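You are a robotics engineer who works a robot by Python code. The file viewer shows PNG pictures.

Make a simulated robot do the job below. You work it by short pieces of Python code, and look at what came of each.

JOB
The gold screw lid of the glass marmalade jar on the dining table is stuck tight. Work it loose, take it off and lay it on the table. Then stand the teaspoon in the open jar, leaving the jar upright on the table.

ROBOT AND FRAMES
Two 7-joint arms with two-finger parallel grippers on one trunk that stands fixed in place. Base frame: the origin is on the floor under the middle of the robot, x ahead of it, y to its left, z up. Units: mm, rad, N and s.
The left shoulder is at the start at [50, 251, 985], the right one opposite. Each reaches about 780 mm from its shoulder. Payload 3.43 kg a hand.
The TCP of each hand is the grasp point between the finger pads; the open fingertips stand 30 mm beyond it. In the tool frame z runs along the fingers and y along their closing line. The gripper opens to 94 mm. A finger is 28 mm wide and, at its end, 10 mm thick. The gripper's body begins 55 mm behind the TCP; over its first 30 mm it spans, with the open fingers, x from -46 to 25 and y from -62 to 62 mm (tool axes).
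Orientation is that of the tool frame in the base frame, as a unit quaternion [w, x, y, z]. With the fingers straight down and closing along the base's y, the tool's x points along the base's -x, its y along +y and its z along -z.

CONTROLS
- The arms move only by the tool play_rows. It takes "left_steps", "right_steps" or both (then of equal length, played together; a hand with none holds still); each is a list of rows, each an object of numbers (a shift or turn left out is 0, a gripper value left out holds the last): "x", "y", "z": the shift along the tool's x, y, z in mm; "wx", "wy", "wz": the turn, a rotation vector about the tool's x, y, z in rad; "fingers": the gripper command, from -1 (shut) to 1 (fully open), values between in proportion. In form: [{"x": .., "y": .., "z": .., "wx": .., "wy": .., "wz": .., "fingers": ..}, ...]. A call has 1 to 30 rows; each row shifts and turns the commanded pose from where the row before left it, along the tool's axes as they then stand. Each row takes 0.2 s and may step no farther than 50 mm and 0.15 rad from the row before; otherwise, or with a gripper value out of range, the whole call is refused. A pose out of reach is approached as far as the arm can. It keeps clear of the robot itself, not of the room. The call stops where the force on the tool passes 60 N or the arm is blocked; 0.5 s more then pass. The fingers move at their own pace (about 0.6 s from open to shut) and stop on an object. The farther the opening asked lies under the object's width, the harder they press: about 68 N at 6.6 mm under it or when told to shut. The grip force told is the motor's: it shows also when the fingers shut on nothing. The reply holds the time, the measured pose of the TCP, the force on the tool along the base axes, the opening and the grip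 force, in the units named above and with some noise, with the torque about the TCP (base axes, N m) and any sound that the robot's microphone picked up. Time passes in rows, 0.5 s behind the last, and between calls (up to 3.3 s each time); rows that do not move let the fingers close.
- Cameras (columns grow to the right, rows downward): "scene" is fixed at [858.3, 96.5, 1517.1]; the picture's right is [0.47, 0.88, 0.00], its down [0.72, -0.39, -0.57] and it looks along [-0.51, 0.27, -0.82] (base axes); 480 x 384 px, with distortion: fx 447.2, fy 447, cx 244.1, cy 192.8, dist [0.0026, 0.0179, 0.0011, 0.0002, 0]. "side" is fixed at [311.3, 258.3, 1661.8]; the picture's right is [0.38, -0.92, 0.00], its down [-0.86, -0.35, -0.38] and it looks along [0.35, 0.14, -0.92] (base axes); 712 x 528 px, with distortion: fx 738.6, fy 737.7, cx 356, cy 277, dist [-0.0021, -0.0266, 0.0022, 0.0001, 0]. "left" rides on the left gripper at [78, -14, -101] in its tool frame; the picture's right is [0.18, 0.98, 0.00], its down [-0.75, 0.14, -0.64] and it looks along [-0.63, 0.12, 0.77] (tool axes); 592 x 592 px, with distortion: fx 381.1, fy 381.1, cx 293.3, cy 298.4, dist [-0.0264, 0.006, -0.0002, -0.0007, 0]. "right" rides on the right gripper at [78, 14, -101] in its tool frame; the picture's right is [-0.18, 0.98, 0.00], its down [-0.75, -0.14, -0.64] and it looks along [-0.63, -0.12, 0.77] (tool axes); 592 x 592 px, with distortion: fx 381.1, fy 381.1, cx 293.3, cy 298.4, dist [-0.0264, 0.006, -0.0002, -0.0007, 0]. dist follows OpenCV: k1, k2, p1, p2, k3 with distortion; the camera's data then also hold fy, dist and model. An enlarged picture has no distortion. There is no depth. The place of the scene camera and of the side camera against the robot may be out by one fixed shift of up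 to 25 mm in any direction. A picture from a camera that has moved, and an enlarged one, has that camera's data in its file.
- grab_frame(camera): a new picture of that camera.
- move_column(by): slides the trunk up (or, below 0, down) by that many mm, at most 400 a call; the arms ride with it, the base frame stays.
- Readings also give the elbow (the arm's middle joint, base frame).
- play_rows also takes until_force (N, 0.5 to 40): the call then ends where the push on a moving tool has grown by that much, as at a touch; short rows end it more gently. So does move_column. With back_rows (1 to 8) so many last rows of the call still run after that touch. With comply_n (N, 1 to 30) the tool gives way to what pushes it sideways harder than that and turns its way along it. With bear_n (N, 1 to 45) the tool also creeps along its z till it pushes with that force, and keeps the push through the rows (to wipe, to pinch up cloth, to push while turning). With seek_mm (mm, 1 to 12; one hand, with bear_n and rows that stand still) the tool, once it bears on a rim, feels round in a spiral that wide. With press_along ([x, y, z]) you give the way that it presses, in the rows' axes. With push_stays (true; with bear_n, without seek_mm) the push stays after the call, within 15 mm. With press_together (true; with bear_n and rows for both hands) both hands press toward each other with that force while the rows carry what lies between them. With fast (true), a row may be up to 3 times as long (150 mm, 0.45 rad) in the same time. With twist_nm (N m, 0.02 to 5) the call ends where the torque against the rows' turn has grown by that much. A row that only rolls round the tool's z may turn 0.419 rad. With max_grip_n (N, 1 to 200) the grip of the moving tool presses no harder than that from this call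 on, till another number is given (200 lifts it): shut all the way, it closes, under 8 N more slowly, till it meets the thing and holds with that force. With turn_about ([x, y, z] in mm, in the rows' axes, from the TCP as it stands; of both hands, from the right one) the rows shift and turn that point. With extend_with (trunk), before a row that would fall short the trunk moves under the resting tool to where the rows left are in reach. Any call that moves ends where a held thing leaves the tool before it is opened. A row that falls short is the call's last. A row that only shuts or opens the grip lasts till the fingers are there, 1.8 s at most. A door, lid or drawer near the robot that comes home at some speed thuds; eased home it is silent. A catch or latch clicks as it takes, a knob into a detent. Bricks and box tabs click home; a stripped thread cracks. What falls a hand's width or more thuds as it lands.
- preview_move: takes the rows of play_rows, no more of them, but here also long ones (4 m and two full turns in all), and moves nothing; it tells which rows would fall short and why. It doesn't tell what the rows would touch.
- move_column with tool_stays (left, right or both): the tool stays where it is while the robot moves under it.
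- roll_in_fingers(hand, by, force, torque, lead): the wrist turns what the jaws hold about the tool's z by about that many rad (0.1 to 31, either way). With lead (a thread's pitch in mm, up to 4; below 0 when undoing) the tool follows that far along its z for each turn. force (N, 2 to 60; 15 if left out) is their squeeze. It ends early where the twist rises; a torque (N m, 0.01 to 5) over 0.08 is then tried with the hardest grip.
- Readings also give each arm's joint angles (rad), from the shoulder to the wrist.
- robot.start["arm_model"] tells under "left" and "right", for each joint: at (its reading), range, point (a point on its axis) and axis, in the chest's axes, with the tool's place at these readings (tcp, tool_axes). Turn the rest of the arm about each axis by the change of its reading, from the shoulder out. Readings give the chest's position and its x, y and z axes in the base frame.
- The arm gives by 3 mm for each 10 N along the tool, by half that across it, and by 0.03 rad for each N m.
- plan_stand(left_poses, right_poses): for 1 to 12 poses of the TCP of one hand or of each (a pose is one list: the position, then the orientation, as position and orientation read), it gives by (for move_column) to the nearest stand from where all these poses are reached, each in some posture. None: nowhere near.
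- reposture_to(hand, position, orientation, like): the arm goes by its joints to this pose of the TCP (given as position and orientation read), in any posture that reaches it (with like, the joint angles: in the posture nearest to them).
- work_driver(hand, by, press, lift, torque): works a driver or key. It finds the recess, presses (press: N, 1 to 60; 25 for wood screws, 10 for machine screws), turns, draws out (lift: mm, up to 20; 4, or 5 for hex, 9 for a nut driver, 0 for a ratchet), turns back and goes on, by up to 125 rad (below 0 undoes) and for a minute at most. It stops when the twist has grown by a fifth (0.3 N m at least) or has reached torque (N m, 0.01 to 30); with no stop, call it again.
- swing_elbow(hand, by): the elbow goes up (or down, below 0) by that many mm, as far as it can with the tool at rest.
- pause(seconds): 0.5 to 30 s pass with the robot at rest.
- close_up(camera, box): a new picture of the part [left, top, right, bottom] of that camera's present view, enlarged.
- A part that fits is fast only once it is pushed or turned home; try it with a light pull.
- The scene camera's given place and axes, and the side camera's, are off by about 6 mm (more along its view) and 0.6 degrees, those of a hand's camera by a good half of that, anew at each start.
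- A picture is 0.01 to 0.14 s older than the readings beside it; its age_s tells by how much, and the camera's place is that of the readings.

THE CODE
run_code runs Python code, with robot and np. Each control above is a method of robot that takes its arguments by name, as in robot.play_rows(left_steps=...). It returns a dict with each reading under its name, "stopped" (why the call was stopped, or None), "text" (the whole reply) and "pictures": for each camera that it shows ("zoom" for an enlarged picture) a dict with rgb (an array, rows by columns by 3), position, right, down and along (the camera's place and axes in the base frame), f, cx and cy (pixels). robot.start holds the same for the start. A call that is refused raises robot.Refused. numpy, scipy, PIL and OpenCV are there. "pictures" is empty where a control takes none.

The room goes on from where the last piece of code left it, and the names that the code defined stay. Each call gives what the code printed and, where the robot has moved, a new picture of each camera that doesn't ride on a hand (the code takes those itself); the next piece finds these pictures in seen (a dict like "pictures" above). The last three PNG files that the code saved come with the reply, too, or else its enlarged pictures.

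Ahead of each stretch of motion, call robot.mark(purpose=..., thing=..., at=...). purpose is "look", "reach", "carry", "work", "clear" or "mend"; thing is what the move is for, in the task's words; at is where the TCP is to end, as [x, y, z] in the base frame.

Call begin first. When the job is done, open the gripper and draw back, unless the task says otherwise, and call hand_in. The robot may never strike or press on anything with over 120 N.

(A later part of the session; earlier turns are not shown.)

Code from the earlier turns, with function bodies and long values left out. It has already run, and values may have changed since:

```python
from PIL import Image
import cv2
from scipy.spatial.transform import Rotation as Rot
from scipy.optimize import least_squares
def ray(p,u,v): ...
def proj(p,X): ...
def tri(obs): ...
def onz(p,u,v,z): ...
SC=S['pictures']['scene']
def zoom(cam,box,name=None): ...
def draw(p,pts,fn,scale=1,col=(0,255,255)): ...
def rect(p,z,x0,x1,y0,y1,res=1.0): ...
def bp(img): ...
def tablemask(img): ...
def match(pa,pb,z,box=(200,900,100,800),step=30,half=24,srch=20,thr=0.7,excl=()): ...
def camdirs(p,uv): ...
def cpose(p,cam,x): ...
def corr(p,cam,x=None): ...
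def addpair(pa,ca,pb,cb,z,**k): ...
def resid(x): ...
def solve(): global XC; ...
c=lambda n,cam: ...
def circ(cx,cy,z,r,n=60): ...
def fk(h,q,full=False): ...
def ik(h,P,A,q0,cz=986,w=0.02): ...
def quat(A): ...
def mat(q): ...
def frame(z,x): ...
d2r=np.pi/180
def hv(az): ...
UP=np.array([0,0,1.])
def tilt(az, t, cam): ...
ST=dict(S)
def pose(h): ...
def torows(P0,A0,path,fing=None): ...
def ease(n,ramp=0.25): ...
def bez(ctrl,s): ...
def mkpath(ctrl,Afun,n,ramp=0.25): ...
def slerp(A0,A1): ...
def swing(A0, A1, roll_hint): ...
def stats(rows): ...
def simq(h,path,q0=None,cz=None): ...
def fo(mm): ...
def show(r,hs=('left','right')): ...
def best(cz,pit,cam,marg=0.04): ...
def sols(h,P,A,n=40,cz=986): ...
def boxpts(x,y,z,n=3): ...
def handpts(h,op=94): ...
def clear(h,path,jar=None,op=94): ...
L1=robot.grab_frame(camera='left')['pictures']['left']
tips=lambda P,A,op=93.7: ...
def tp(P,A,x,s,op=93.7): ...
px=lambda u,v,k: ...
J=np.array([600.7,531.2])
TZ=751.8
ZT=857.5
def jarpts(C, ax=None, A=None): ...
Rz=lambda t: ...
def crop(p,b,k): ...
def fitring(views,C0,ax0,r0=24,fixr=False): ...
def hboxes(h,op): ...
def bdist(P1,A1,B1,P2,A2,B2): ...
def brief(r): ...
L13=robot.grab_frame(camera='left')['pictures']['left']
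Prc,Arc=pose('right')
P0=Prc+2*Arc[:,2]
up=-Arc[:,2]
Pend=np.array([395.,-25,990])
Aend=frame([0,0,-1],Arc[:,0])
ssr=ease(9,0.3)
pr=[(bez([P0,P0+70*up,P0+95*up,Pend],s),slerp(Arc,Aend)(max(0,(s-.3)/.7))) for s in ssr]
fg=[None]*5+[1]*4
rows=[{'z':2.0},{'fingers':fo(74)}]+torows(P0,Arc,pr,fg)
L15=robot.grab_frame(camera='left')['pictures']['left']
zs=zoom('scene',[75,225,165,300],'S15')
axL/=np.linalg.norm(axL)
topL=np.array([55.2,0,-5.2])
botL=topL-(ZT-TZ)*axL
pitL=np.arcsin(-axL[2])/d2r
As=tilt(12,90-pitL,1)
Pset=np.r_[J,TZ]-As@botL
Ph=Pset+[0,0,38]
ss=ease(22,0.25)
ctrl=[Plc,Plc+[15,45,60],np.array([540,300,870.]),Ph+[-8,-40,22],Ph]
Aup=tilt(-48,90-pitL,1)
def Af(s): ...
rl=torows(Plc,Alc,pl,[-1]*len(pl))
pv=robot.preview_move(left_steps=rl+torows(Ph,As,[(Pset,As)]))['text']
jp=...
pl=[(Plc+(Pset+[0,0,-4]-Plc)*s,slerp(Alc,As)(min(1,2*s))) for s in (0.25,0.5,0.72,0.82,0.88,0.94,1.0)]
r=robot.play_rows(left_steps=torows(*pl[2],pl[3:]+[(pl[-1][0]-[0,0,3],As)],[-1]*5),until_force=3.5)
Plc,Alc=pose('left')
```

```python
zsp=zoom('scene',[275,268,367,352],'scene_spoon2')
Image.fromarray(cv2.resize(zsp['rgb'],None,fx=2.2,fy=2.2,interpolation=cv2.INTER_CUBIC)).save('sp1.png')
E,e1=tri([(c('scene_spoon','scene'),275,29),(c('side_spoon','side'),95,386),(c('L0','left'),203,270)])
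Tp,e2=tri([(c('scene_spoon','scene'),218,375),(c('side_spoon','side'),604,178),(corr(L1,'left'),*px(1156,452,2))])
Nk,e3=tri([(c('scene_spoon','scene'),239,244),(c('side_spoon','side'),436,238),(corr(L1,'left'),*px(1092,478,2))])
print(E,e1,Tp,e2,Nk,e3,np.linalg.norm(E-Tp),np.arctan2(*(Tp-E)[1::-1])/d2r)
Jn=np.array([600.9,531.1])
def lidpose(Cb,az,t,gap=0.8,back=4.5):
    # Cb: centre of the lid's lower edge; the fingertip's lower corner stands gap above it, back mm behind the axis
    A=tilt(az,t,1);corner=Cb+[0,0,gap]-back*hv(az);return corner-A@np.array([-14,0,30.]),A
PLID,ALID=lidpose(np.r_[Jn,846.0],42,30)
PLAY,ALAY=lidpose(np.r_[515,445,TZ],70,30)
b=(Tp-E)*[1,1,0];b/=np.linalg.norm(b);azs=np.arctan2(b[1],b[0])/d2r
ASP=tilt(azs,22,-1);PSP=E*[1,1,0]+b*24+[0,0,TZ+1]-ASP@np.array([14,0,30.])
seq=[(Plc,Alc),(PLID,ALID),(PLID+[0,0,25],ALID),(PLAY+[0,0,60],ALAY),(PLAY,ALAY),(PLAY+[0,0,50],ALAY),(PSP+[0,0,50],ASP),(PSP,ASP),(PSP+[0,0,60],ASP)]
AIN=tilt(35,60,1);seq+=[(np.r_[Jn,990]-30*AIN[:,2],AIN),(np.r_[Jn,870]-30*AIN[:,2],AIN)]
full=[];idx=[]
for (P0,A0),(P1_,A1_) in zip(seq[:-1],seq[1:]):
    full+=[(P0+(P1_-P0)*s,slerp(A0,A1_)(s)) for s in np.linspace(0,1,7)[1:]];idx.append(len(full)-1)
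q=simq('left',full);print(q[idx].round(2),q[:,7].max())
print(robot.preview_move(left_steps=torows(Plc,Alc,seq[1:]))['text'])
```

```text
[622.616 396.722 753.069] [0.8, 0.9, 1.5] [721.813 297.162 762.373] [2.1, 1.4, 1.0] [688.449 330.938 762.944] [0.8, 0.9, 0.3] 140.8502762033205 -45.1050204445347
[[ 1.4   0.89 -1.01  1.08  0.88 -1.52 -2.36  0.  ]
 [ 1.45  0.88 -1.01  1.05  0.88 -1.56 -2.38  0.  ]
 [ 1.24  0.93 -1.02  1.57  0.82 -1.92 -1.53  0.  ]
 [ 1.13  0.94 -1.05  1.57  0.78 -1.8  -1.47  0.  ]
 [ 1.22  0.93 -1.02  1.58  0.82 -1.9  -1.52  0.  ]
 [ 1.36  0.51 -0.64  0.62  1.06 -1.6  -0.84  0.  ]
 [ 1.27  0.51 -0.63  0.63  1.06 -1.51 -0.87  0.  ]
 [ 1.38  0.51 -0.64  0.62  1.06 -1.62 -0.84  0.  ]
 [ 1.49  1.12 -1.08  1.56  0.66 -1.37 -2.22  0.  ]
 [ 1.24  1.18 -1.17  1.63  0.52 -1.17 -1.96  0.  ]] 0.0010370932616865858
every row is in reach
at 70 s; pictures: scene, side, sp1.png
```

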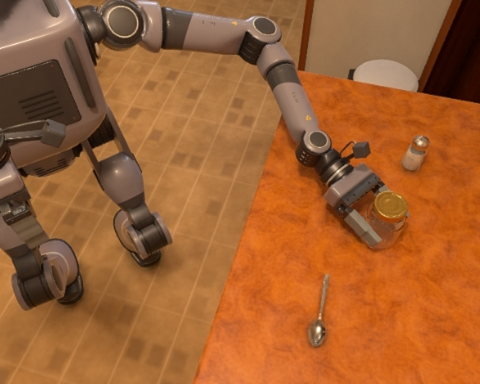

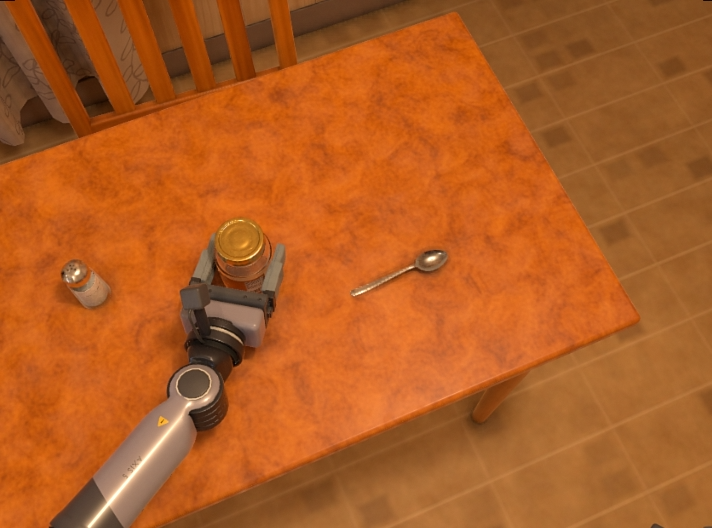

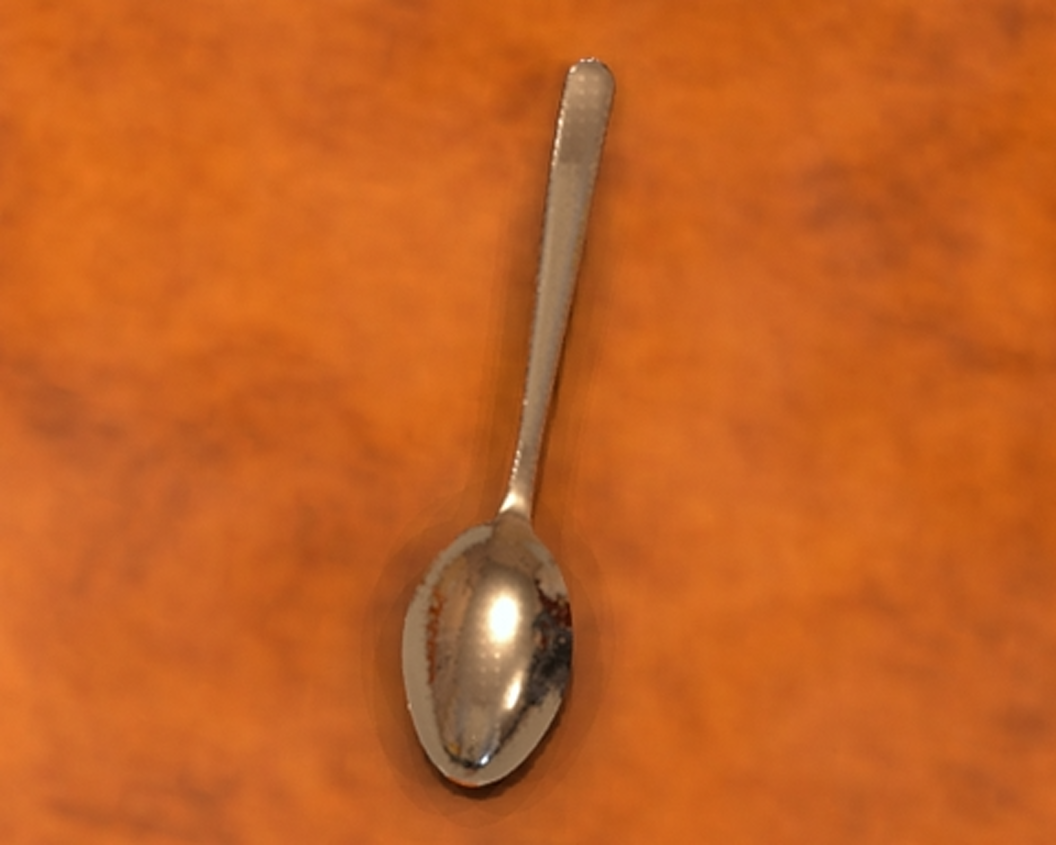

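```python
ZB=845.4
PLID,ALID=lidpose(np.r_[Jn,ZB],38,33,gap=0.6)
tip0=Plc+30*Alc[:,2];tip1=PLID+30*ALID[:,2]
f0=(tip0[:2]-Jn)@hv(12)[:2];f1=(tip1[:2]-Jn)@hv(38)[:2]
pl=[]
for s in ease(9,0.25):
    az=12+26*s;t=(90-pitL)+(33-90+pitL)*s;A=tilt(az,t,1)
    tip=np.r_[Jn,tip0[2]+(tip1[2]-tip0[2])*min(1,s**0.85)]+hv(az)*(f0+(f1-f0)*s)
    pl.append((tip-30*A[:,2],A))
JC=np.vstack([circ(*Jn,z,rr) for z,rr in ((860,30.5),(846,30.5),(828,36.5),(810,36.5),(790,36.5),(770,36.5))])
def jclear(P,A,op,JC=JC):
    W=(JC-P)@A;out=[]
    for bb in hboxes('left',op):
        lo=np.array([t[0] for t in bb]);hi=np.array([t[1] for t in bb]);out.append(np.linalg.norm(np.maximum(np.maximum(lo-W,W-hi),0),axis=1).min())
    return round(min(out[:6]),1),round(min(out[6:]),1)
print([jclear(P,A,94) for P,A in pl],clear('left',pl))
rl=[{'fingers':1}]+torows(Plc,Alc,pl);print(stats(rl))
robot.mark(purpose='reach',thing='gold screw lid',at=[float(v) for v in PLID])
r=robot.play_rows(left_steps=rl);show(r);print(PLID,np.round(quat(ALID),3))
L17=robot.grab_frame(camera='left')['pictures']['left']
Q=jp(np.r_[Jn,750.8],UP)
draw(corr(L17,'left'),Q,'L17.png',1.7);draw(corr(zoom('scene',[335,170,435,250]),'scene'),Q,'s17.png',2)
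```

```text
[(np.float64(10.0), np.float64(21.4)), (np.float64(9.7), np.float64(22.4)), (np.float64(10.3), np.float64(21.9)), (np.float64(10.5), np.float64(26.4)), (np.float64(10.5), np.float64(32.8)), (np.float64(10.6), np.float64(40.7)), (np.float64(14.7), np.float64(50.0)), (np.float64(16.5), np.float64(56.8)), (np.float64(16.5), np.float64(59.1))] table 23 jar 1000000000 salt 113
(10, np.float64(12.6), np.float64(0.132))
clock: 72.4
left_position: [592.1, 525.0, 878.2]
left_orientation: [-0.091, 0.907, 0.315, 0.266]
left_force: [-1.3, 0.1, -0.8]
left_ft_torque: [0.0, 0.0, 0.04]
left_opening: 94.0
left_grasp_force: 0.1
left_joint angles: [1.389, 0.955, -1.056, 1.169, 0.916, -1.457, -2.361]
left_elbow: [235.9, 485.0, 963.1]
right_position: [394.8, -23.2, 989.9]
right_orientation: [0.0, 0.677, 0.736, 0.0]
right_force: [0.4, 0.0, 0.6]
right_ft_torque: [-0.02, 0.03, -0.01]
right_opening: 93.7
right_grasp_force: 0.1
right_joint angles: [2.15, 0.209, -1.656, 1.496, -1.009, 1.653, -0.365]
right_elbow: [294.7, -292.1, 1146.4]
left joints allow a turn about the tool's z of: [0.698, -6.283]
trunk travel left (down, up): [-200.0, 231.0]
chest position: [0.1, -0.1, 985.3]
chest axes: [[1.0, 0.0, 0.0], [0.0, 1.0, -0.0001], [0.0, 0.0001, 1.0]]
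[593.731 525.499 878.785] [-0.092  0.907  0.312  0.269]
at 72 s; pictures: scene, side, L17.png, s17.png
```

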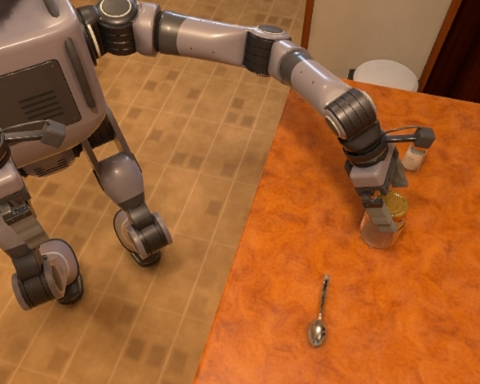

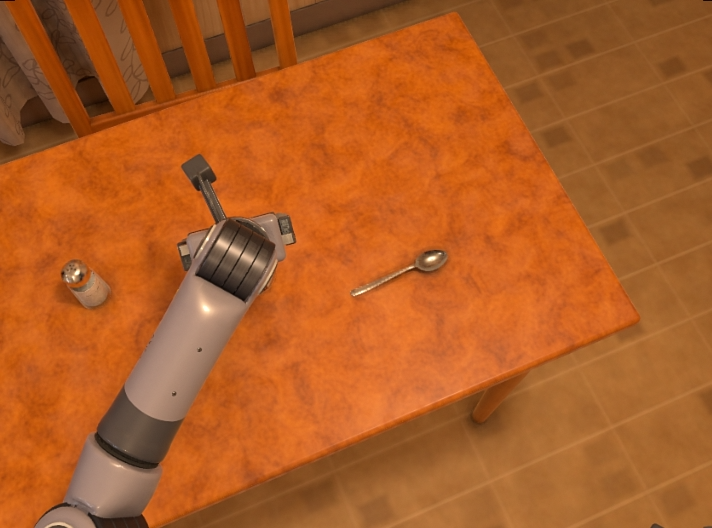

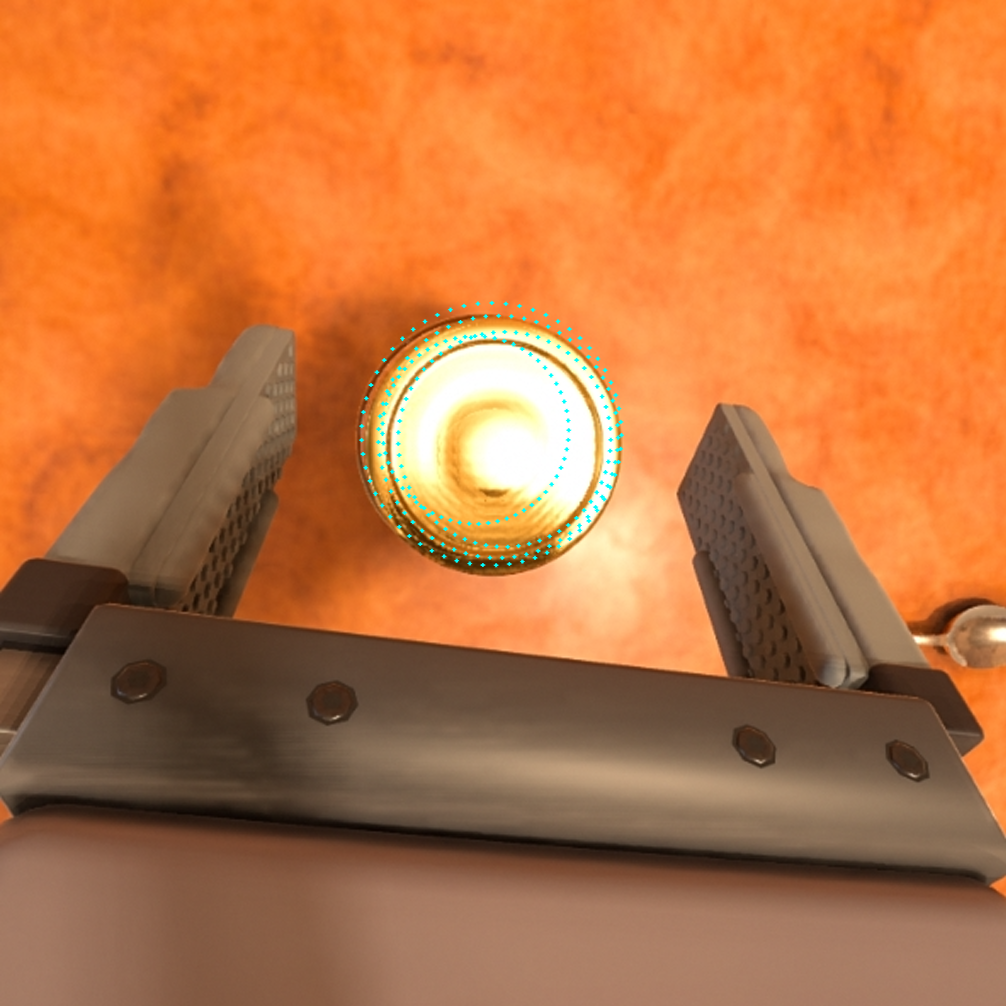

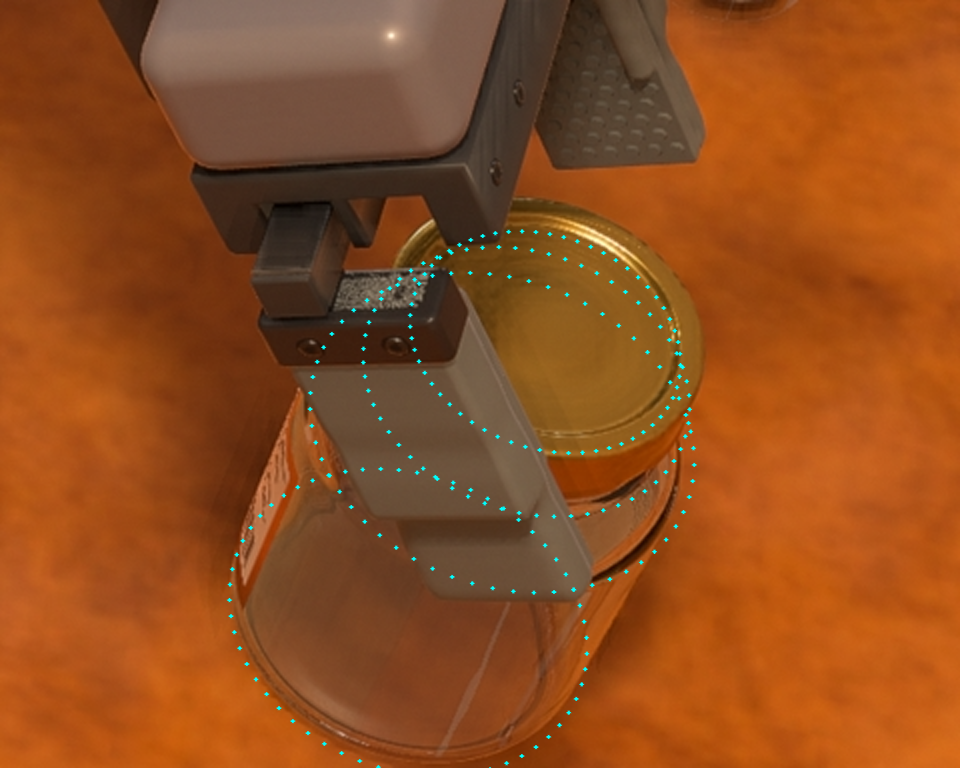

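```python
s17=corr(zoom('scene',[335,170,435,250],'s17'),'scene')
def fitc(views,C0,r):
    rays=[ray(p,*px(u,v,k)) for p,k,pts in views for u,v in pts];O=np.array([a for a,b in rays]);D=np.array([b for a,b in rays])
    def f(x): return np.linalg.norm((O+D*((x[2]-O[:,2])/D[:,2])[:,None])[:,:2]-x[:2],axis=1)-x[3]
    s=least_squares(f,np.r_[C0,r]);return s.x,np.sqrt(np.mean(s.fun**2))
print(fitc([(corr(L17,'left'),1.7,[(493,341),(388,445),(599,445),(493,552),(418,370),(568,370),(418,520),(568,520)]),(s17,2,[(520,217),(580,223),(640,258),(675,320),(668,385),(625,422),(565,434)])],np.r_[Jn,858],24.7))
Plc,Alc=pose('left');print('corner',Plc+Alc@[-14,0,30],'other',Plc+Alc@[14,0,30])
draw(s17,tips(Plc,Alc,94),'s17b.png',2)
```

```text
(array([598.305, 532.159, 860.644,  24.417]), np.float64(0.5292512446079672))
corner [595.599 527.655 845.387] other [614.089 542.286 860.489]
at 72 s; pictures: s17b.png
```

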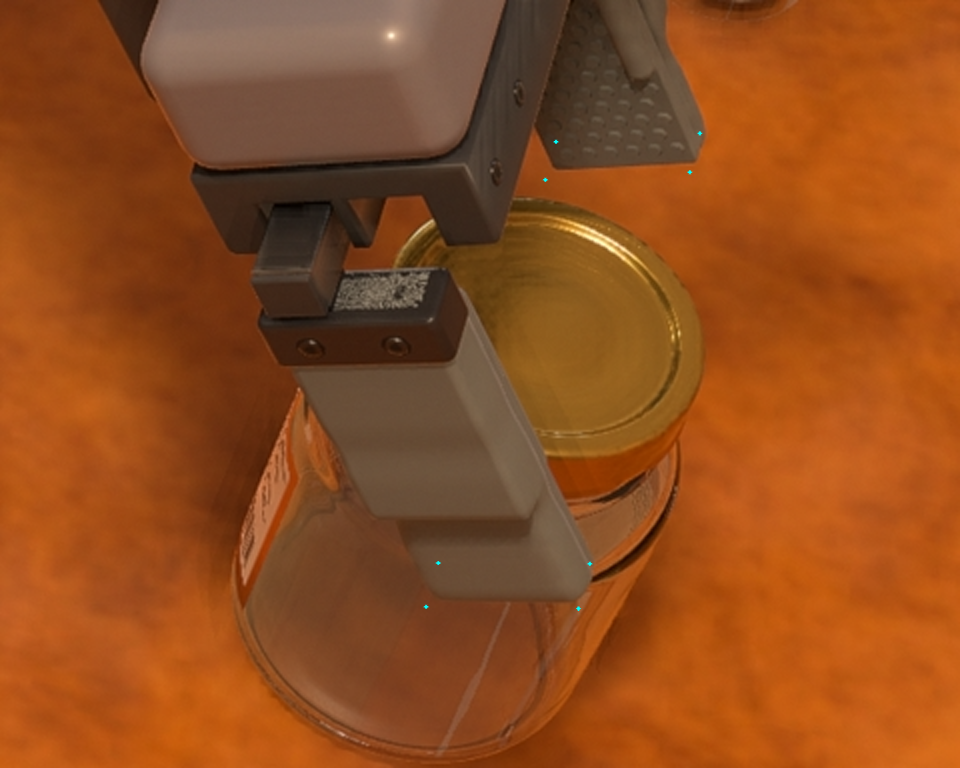

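```python
upT=Alc.T@UP
def sh(v): return dict(x=float(v[0]),y=float(v[1]),z=float(v[2]))
r=robot.play_rows(left_steps=[dict(sh(upT*1.0),fingers=fo(68)),{'fingers':-1},{},{}],max_grip_n=30);ST.update(r)
print(r['left_position'],r['left_opening'],r['left_grasp_force'],r.get('left_mean force'))
sA=zoom('scene',[335,170,435,250])
robot.mark(purpose='carry',thing='gold screw lid',at=[float(v) for v in lidpose(np.r_[520,445,TZ],55,33)[0]])
r=robot.play_rows(left_steps=[dict(sh(upT*3),fingers=-1)]*2+[{}]*3);show(r)
sB=zoom('scene',[335,170,435,250])
Image.fromarray(cv2.resize(np.hstack([sA['rgb'],sB['rgb']]),None,fx=1.5,fy=1.5,interpolation=cv2.INTER_CUBIC)).save('c18.png')
```

```text
[592.2, 525.5, 878.2] 59.4 25.2 [-0.26, 0.28, -0.27]
clock: 76.2
left_position: [592.4, 524.2, 885.5]
left_orientation: [-0.094, 0.906, 0.313, 0.268]
left_force: [0.1, -0.8, 1.1]
left_mean force: [0.03, -0.09, 0.24]
left_ft_torque: [-0.01, 0.0, 0.0]
left_opening: 59.4
left_grasp_force: 24.8
left_joint angles: [1.398, 0.955, -1.054, 1.171, 0.911, -1.468, -2.365]
left_elbow: [237.3, 482.8, 962.5]
right_position: [394.9, -23.3, 989.8]
right_orientation: [0.0, 0.677, 0.736, 0.0]
right_force: [-0.7, 0.2, 0.3]
right_mean force: [-0.15, -0.09, 0.04]
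right_ft_torque: [-0.05, 0.0, -0.02]
right_opening: 93.7
right_grasp_force: 0.0
right_joint angles: [2.15, 0.209, -1.656, 1.496, -1.009, 1.653, -0.365]
right_elbow: [294.7, -292.1, 1146.4]
left joints allow a turn about the tool's z of: [0.698, -6.283]
trunk travel left (down, up): [-200.0, 231.0]
chest position: [0.1, -0.1, 985.3]
chest axes: [[1.0, 0.0, 0.0], [0.0, 1.0, 0.0], [0.0, 0.0, 1.0]]
at 76 s; pictures: scene, side, c18.png
```

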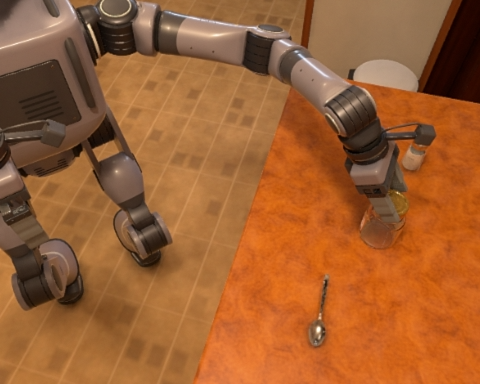

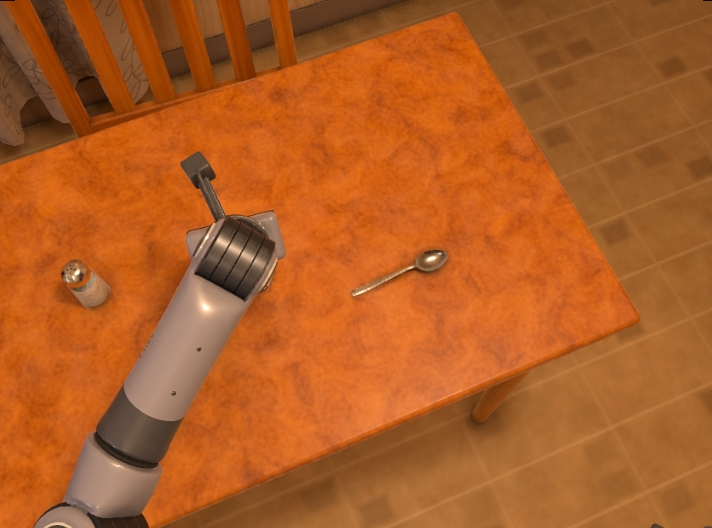

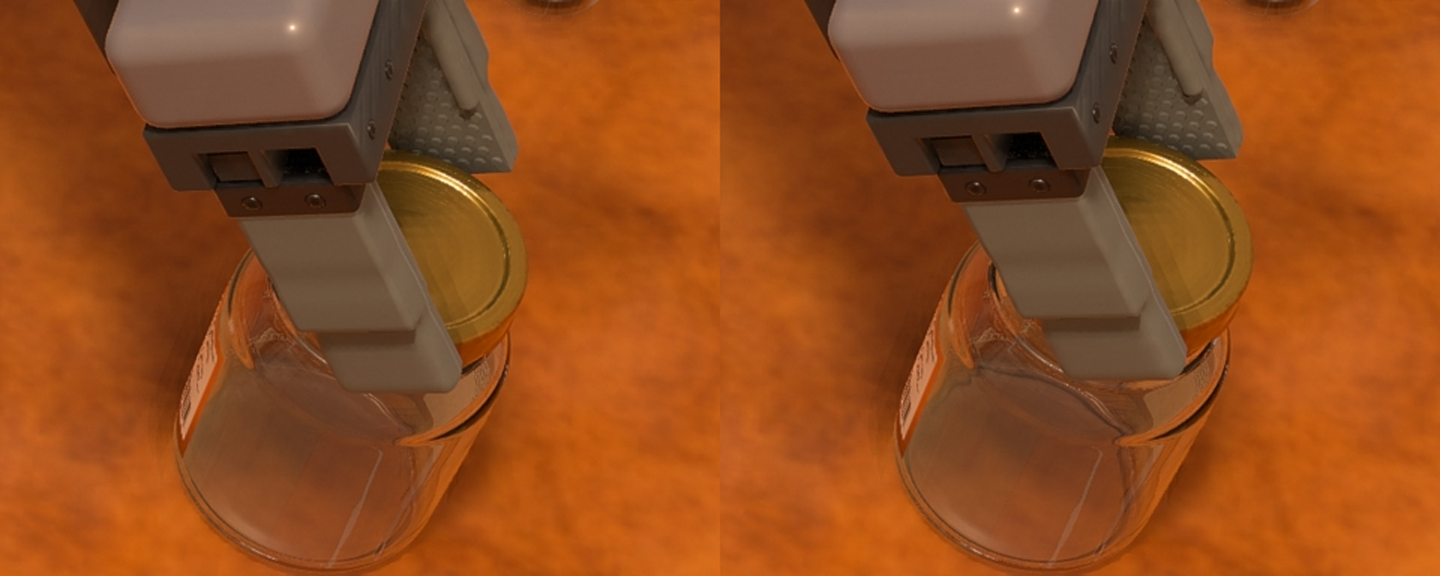

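```python
Plc,Alc=pose('left')
lidL=Alc.T@(np.r_[599.5,531.3,853.0]-Plc)   # centre of the lid's lower edge in the tool
ALAY=tilt(52,33,1);PLAY=np.r_[520,445,751.5]-ALAY@lidL
Pa=PLAY+[0,0,9]
ctrl=[Plc,Plc+[0,0,45],Plc+[-10,-10,45],Pa+[-10,-10,150],Pa+[0,0,70],Pa]
pl=[(bez(ctrl,s),slerp(Alc,ALAY)(np.clip((s-.15)/.7,0,1))) for s in ease(14,0.25)]
JO=np.vstack([circ(*Jn,z,rr) for z,rr in ((857,29),(846,29),(828,36.5),(810,36.5),(790,36.5),(770,36.5))])
for P,A in pl:
    cb=P+A@lidL;print(round(np.linalg.norm(cb[:2]-Jn)),round(cb[2]),jclear(P,A,59.4,JO),end=' | ')
rl=torows(Plc,Alc,pl,[-1]*len(pl));print(stats(rl))
pv=robot.preview_move(left_steps=rl+torows(Pa,ALAY,[(PLAY,ALAY)]))['text'];print(pv)
if 'every row' in pv:
    r=robot.play_rows(left_steps=rl);ST.update(r);print(r['left_position'],r['left_opening'],r['stopped'],Pa)
    upT=ALAY.T@UP
    r=robot.play_rows(left_steps=[dict(sh(-upT*d_),fingers=-1) for d_ in (4,3,2,2,2,2)],until_force=2.5);show(r);print(PLAY)
    L19=robot.grab_frame(camera='left')['pictures']['left'];Image.fromarray(L19['rgb']).save('L19.png')
    u,v=proj(corr(SC,'scene'),[520,445,760])[0];Image.fromarray(cv2.resize(zoom('scene',[int(u-50),int(v-45),int(u+50),int(v+35)])['rgb'],None,fx=1.8,fy=1.8,interpolation=cv2.INTER_CUBIC)).save('s19.png')
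```

```text
1 856 (np.float64(1.0), np.float64(71.6)) | 2 864 (np.float64(6.8), np.float64(78.5)) | 4 875 (np.float64(17.5), np.float64(89.0)) | 13 885 (np.float64(28.0), np.float64(102.5)) | 28 890 (np.float64(35.9), np.float64(115.1)) | 47 891 (np.float64(44.8), np.float64(125.9)) | 68 886 (np.float64(51.8), np.float64(133.1)) | 88 875 (np.float64(56.9), np.float64(134.6)) | 104 857 (np.float64(62.4), np.float64(131.3)) | 114 833 (np.float64(64.7), np.float64(123.8)) | 118 803 (np.float64(65.4), np.float64(114.1)) | 118 780 (np.float64(65.4), np.float64(106.3)) | 118 765 (np.float64(65.9), np.float64(95.0)) | 118 760 (np.float64(65.3), np.float64(91.4)) | (14, np.float64(30.0), np.float64(0.033))
every row is in reach
[515.1, 437.4, 792.8] 59.4 None [514.742 436.463 793.004]
clock: 81.0
left_position: [514.8, 437.2, 783.3]
left_orientation: [-0.121, 0.863, 0.418, 0.256]
left_force: [0.1, -0.6, 0.8]
left_ft_torque: [-0.01, 0.02, -0.04]
left_opening: 59.4
left_grasp_force: 25.3
left_joint angles: [1.121, 1.051, -1.121, 1.698, 0.789, -1.592, -1.677]
left_elbow: [200.4, 499.6, 926.6]
right_position: [394.8, -23.4, 989.8]
right_orientation: [0.0, 0.677, 0.736, 0.0]
right_force: [0.2, 0.2, 0.0]
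right_ft_torque: [-0.01, -0.01, -0.02]
right_opening: 93.7
right_grasp_force: 0.1
right_joint angles: [2.147, 0.211, -1.658, 1.503, -1.012, 1.646, -0.363]
right_elbow: [299.9, -295.0, 1145.3]
left joints allow a turn about the tool's z of: [1.396, -5.934]
trunk travel left (down, up): [-203.0, 228.0]
chest position: [-0.3, -0.6, 989.3]
chest axes: [[1.0, 0.0, 0.0001], [0.0, 1.0, 0.0001], [-0.0001, -0.0001, 1.0]]
stopped in row 6 (left hand): the force on the tool changed by as much as was asked; the commanded pose now lies on the row's line, as far along as the tool got
[514.742 436.463 784.004]
at 81 s; pictures: scene, side, L19.png, s19.png
```

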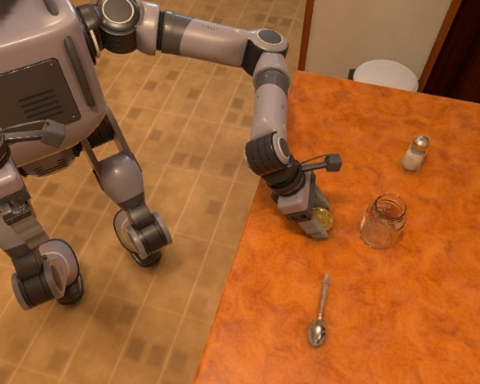

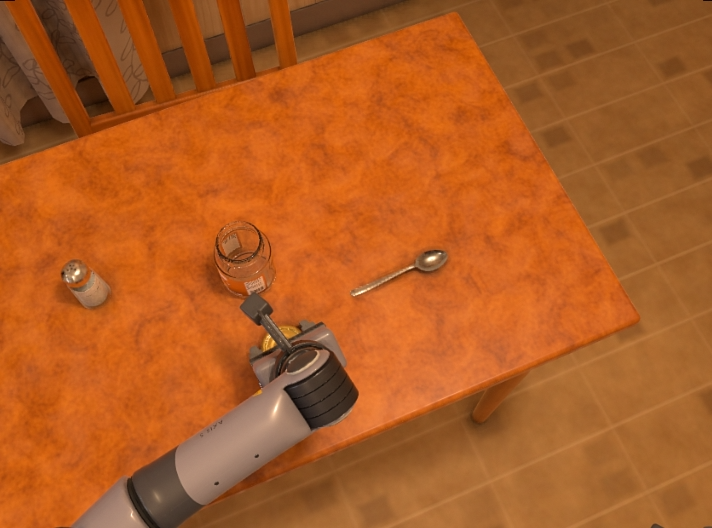

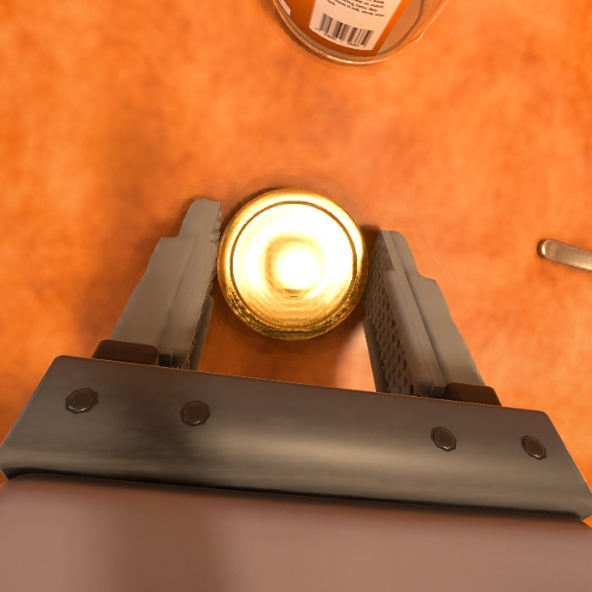

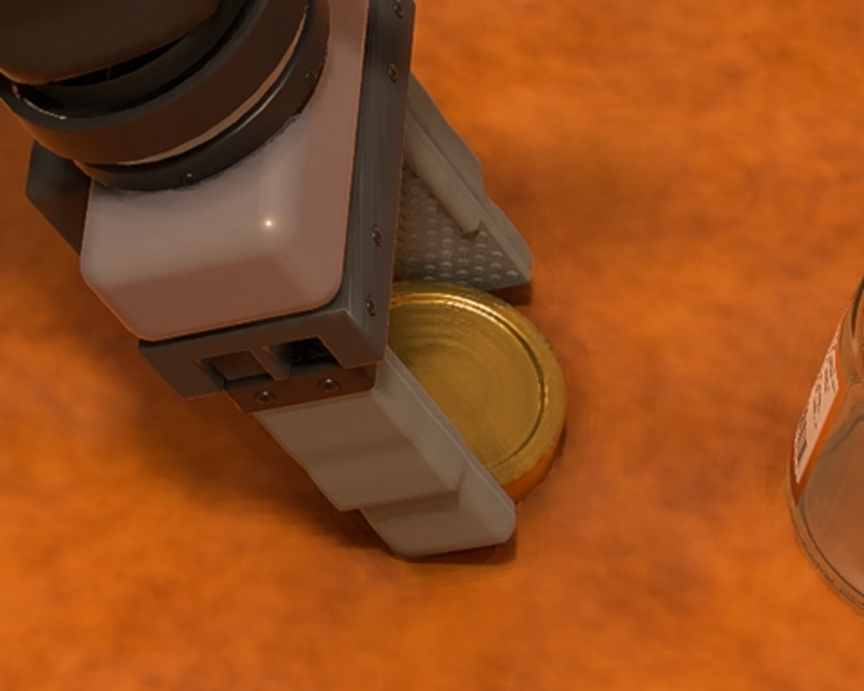

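```python
Plc,Alc=pose('left')
TS=24
ASP=tilt(azs,TS,-1);cornerL=np.array([14,0,30.])
PSP=E*[1,1,0]+b*21+[0,0,751.0]-ASP@cornerL
Ph=PSP+[0,0,38]
ctrl=[Plc,Plc+[0,0,70],Ph+[-25,10,50],Ph]
ssn=ease(17,0.2)
pl=[(bez(ctrl,s),slerp(Alc,ASP)(np.clip((s-.07)/.93,0,1))) for s in ssn]
fg=[None]*7+[fo(28)]*10
LC=np.vstack([circ(520,445,766,30.5),circ(520,445,755,30.5),circ(520,445,766,15)])
print([(jclear(P,A,76,JO)[1],jclear(P,A,76 if f is None else 28,LC)[0]) for (P,A),f in zip(pl,fg)],jclear(PSP,ASP,28,JO),clear('left',[(PSP,ASP)]))
rl=[{'fingers':fo(76)}]+torows(Plc,Alc,pl,fg);print(stats(rl))
pv=robot.preview_move(left_steps=rl+torows(Ph,ASP,[(PSP,ASP)]))['text'];print(pv)
if 'every row' in pv and stats(rl)[2]<0.15:
    robot.mark(purpose='reach',thing='teaspoon',at=[float(v) for v in PSP])
    r=robot.play_rows(left_steps=rl);show(r);print(Ph,np.round(quat(ASP),3))
    L20=robot.grab_frame(camera='left')['pictures']['left'];Plc,Alc=pose('left')
    Q=np.vstack([E,Nk,Tp,tips(Plc,Alc,28),tips(PSP,ASP,28)])
    draw(corr(L20,'left'),Q,'L20.png',1.9)
```

```text
[(np.float64(85.5), np.float64(6.6)), (np.float64(90.1), np.float64(6.1)), (np.float64(94.9), np.float64(4.6)), (np.float64(97.9), np.float64(12.5)), (np.float64(96.1), np.float64(20.6)), (np.float64(93.4), np.float64(28.5)), (np.float64(91.6), np.float64(34.6)), (np.float64(90.0), np.float64(45.6)), (np.float64(88.5), np.float64(50.7)), (np.float64(84.8), np.float64(55.3)), (np.float64(75.7), np.float64(62.3)), (np.float64(65.2), np.float64(70.9)), (np.float64(54.4), np.float64(80.3)), (np.float64(45.6), np.float64(89.5)), (np.float64(43.1), np.float64(95.6)), (np.float64(44.1), np.float64(98.2)), (np.float64(44.9), np.float64(98.9))] (np.float64(66.8), np.float64(30.4)) table -1 jar 1000000000 salt 195
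(18, np.float64(13.7), np.float64(0.134))
every row is in reach
clock: 85.5
left_position: [639.6, 382.0, 821.3]
left_orientation: [0.188, 0.374, 0.905, -0.08]
left_force: [-0.3, -0.4, 0.1]
left_ft_torque: [-0.01, 0.02, 0.02]
left_opening: 32.2
left_grasp_force: 0.1
left_joint angles: [1.319, 0.546, -0.672, 0.653, 1.127, -1.55, -0.841]
left_elbow: [303.9, 395.0, 938.9]
right_position: [394.8, -23.3, 989.9]
right_orientation: [0.0, 0.677, 0.736, 0.0]
right_force: [0.0, 0.7, -0.6]
right_ft_torque: [-0.02, 0.02, 0.01]
right_opening: 93.7
right_grasp_force: 0.1
right_joint angles: [2.147, 0.211, -1.658, 1.503, -1.012, 1.646, -0.363]
right_elbow: [299.9, -295.0, 1145.3]
left joints allow a turn about the tool's z of: [2.094, -3.84]
trunk travel left (down, up): [-203.0, 228.0]
chest position: [-0.3, -0.6, 989.3]
chest axes: [[1.0, 0.0, 0.0], [0.0, 1.0, 0.0], [0.0, 0.0, 1.0]]
[637.853 381.43  822.101] [ 0.192  0.375  0.903 -0.08 ]
at 86 s; pictures: scene, side, L20.png
```

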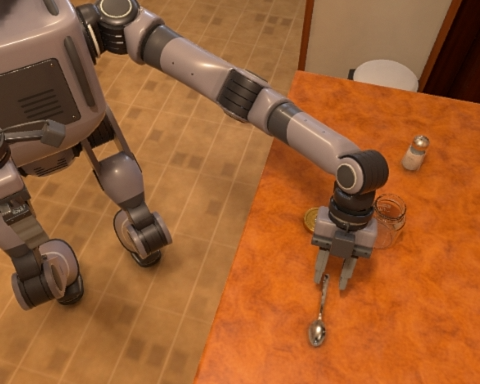

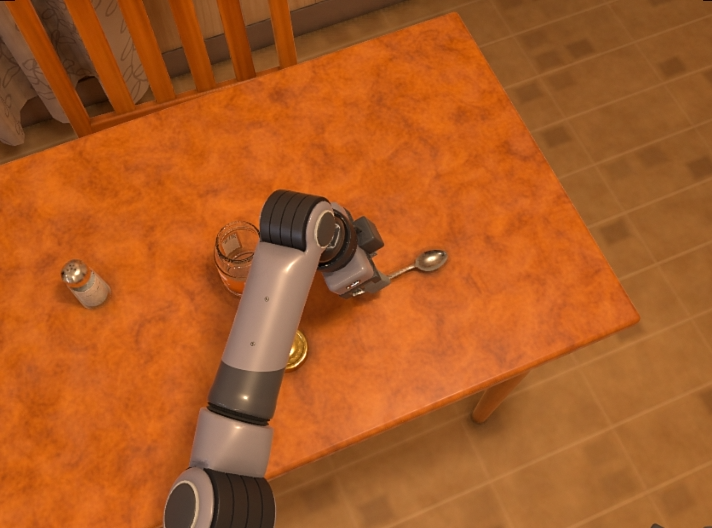

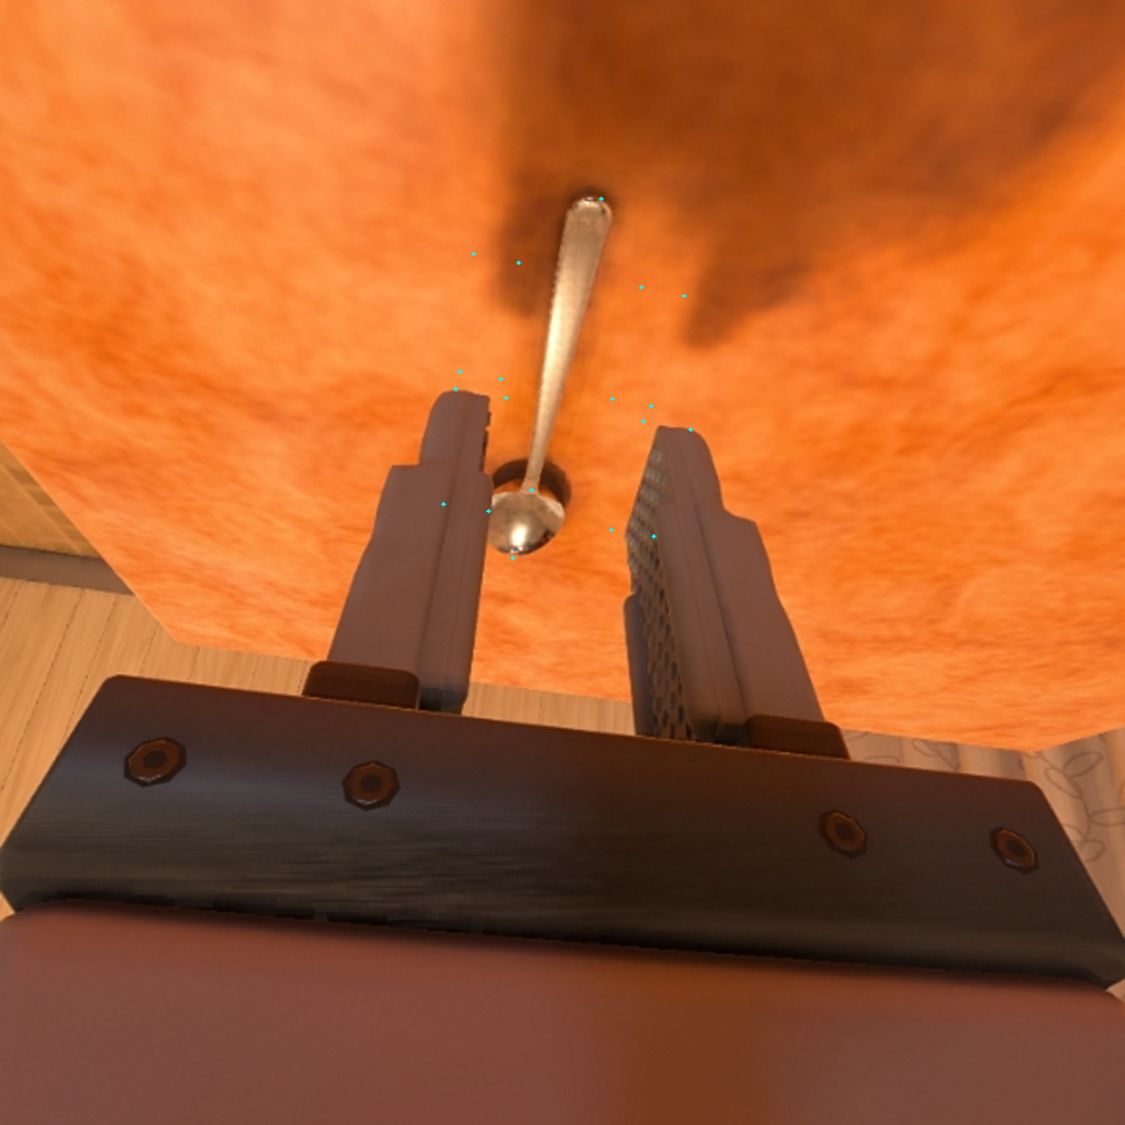

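```python
PS2=PSP-1.0*ASP[:,1]
pl=[(Plc+(PS2+[0,0,7]-Plc)*s,slerp(Alc,ASP)(s)) for s in (0.25,0.65,0.9,1.0)]
r=robot.play_rows(left_steps=torows(Plc,Alc,pl));ST.update(r);print(r['left_position'],r['left_force'])
upT=ASP.T@UP
r=robot.play_rows(left_steps=[sh(-upT*d_) for d_ in (3,2,1.5,1.5,1.5,1.5,1.5)],until_force=2.5);ST.update(r);print(r['stopped'],r['left_position'],r['left_force'],PS2)
Plc,Alc=pose('left');print('corner',Plc+Alc@cornerL)
if r['stopped']:
    r=robot.play_rows(left_steps=[sh(upT*0.7),{'fingers':-1},{},{}],max_grip_n=45);show(r)
L21=zoom('left',[200,120,400,320]);Image.fromarray(cv2.resize(L21['rgb'],None,fx=1.6,fy=1.6,interpolation=cv2.INTER_CUBIC)).save('L21.png')
Image.fromarray(cv2.resize(zoom('scene',[275,260,370,352])['rgb'],None,fx=2,fy=2,interpolation=cv2.INTER_CUBIC)).save('s21.png')
```

```text
[635.6, 380.7, 791.0] [0.4, 0.0, 0.2]
stopped in row 7 (left hand): the force on the tool changed by as much as was asked; the commanded pose now lies on the row's line, as far along as the tool got [634.7, 381.7, 783.0] [0.0, -0.1, -0.4] [637.145 380.724 784.101]
corner [634.361 382.328 749.902]
clock: 90.5
left_position: [635.1, 381.5, 783.4]
left_orientation: [0.192, 0.375, 0.904, -0.077]
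left_force: [-0.2, -0.5, -0.7]
left_mean force: [-0.28, 0.14, 0.25]
left_ft_torque: [-0.01, 0.01, -0.02]
left_opening: 7.8
left_grasp_force: 50.8
left_joint angles: [1.22, 0.565, -0.654, 0.714, 1.129, -1.485, -0.838]
left_elbow: [296.9, 398.4, 915.9]
right_position: [394.8, -23.3, 989.9]
right_orientation: [0.0, 0.677, 0.736, 0.0]
right_force: [-0.4, 0.2, 0.3]
right_mean force: [-0.41, 0.0, 0.21]
right_ft_torque: [-0.06, -0.02, 0.04]
right_opening: 93.7
right_grasp_force: 0.1
right_joint angles: [2.147, 0.211, -1.658, 1.503, -1.012, 1.646, -0.363]
right_elbow: [299.9, -295.0, 1145.3]
left joints allow a turn about the tool's z of: [2.094, -4.014]
trunk travel left (down, up): [-203.0, 228.0]
chest position: [-0.3, -0.6, 989.3]
chest axes: [[1.0, 0.0, 0.0], [0.0, 1.0, 0.0], [0.0, 0.0, 1.0]]
at 91 s; pictures: scene, side, L21.png, s21.png
```

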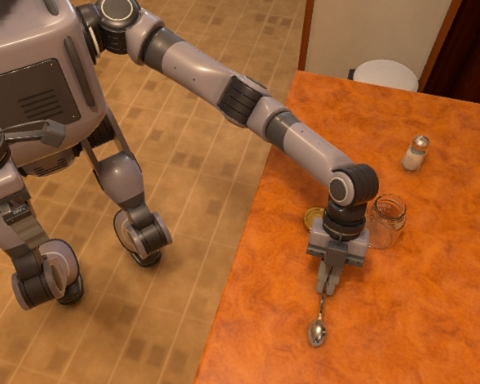

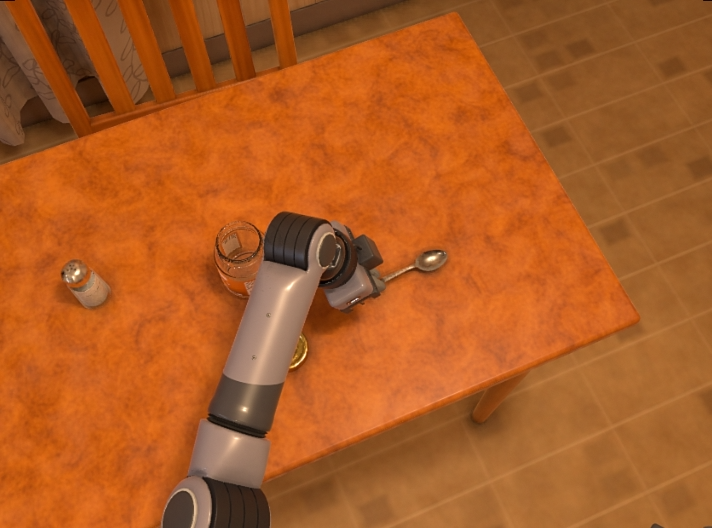

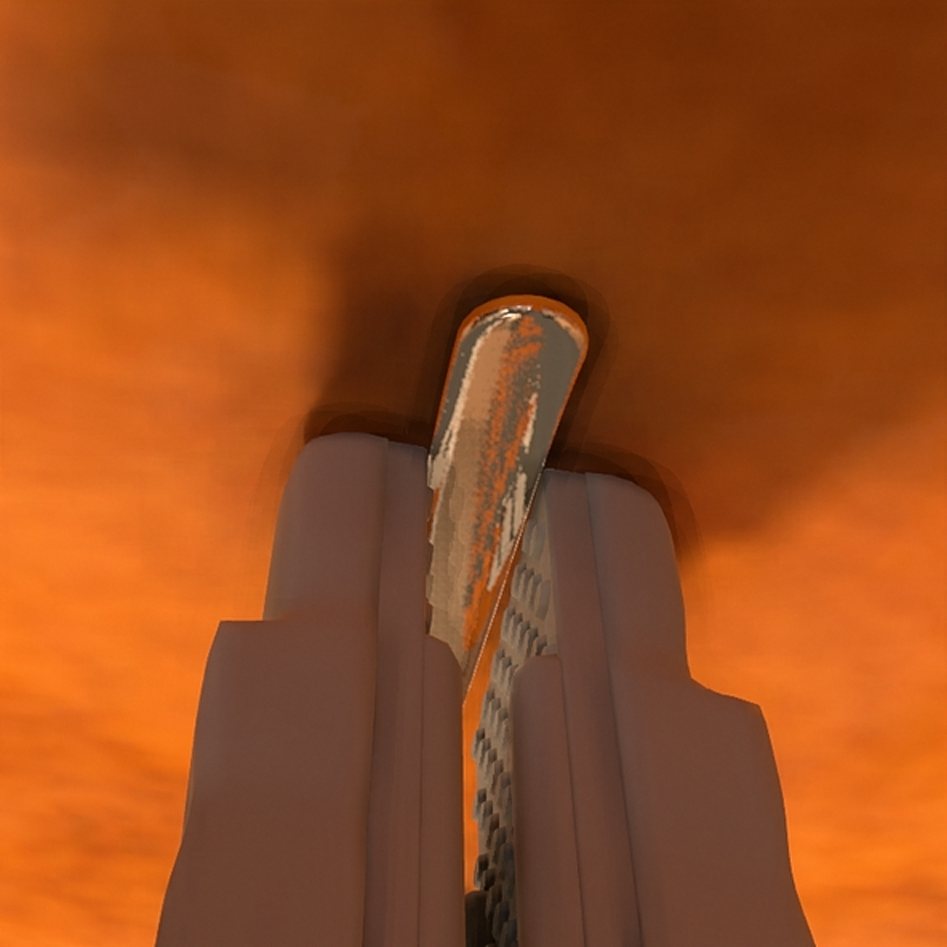

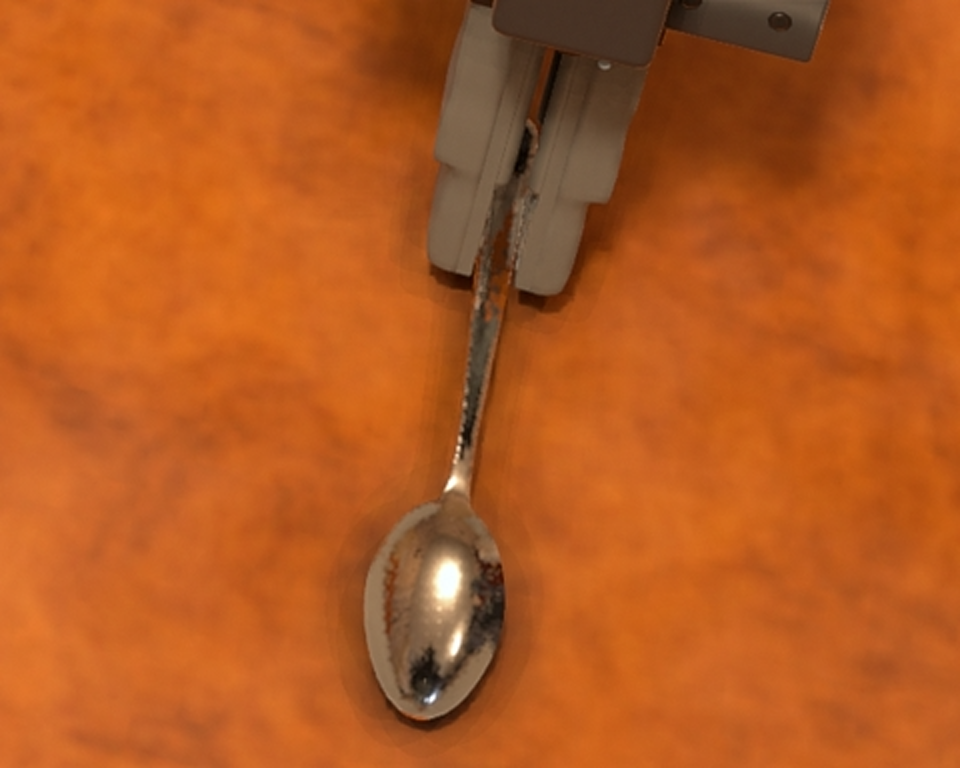

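```python
Plc,Alc=pose('left');upT=Alc.T@UP
Et,Nt,Tt=[Alc.T@(X-Plc) for X in (E,Nk,Tp)];print(Et,Nt,Tt)
robot.mark(purpose='carry',thing='teaspoon',at=[585.,521.,880.])
r=robot.play_rows(left_steps=[dict(sh(upT*d_),fingers=-1) for d_ in (5,12,14,9)]);show(r)
Plc,Alc=pose('left');Q=np.array([Plc+Alc@X for X in (Et,Nt,Tt)])
draw(corr(zoom('left',[200,120,400,320]),'left'),Q,'L22.png',1.5)
draw(corr(zoom('scene',[280,255,375,352]),'scene'),Q,'s22.png',2);draw(corr(zoom('side',[345,205,475,305]),'side'),Q,'d22.png',1.4)
```

```text
[30.193  1.791 19.818] [-58.912   1.875  48.446] [-102.096    1.582   68.177]
clock: 91.7
left_position: [635.7, 381.6, 824.0]
left_orientation: [0.192, 0.374, 0.904, -0.076]
left_force: [-0.2, -0.1, -0.4]
left_ft_torque: [-0.01, 0.01, 0.03]
left_opening: 7.8
left_grasp_force: 51.1
left_joint angles: [1.292, 0.569, -0.651, 0.724, 1.121, -1.562, -0.81]
left_elbow: [304.1, 399.7, 930.5]
right_position: [394.8, -23.3, 989.9]
right_orientation: [0.0, 0.677, 0.736, 0.0]
right_force: [0.7, -0.2, -0.8]
right_ft_torque: [0.0, -0.04, 0.03]
right_opening: 93.7
right_grasp_force: 0.0
right_joint angles: [2.147, 0.211, -1.658, 1.503, -1.012, 1.646, -0.363]
right_elbow: [299.9, -295.0, 1145.3]
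left joints allow a turn about the tool's z of: [2.094, -3.84]
trunk travel left (down, up): [-203.0, 228.0]
chest position: [-0.3, -0.6, 989.3]
chest axes: [[1.0, 0.0, 0.0], [0.0, 1.0, 0.0], [0.0, 0.0, 1.0]]
at 92 s; pictures: scene, side, L22.png, s22.png, d22.png
```

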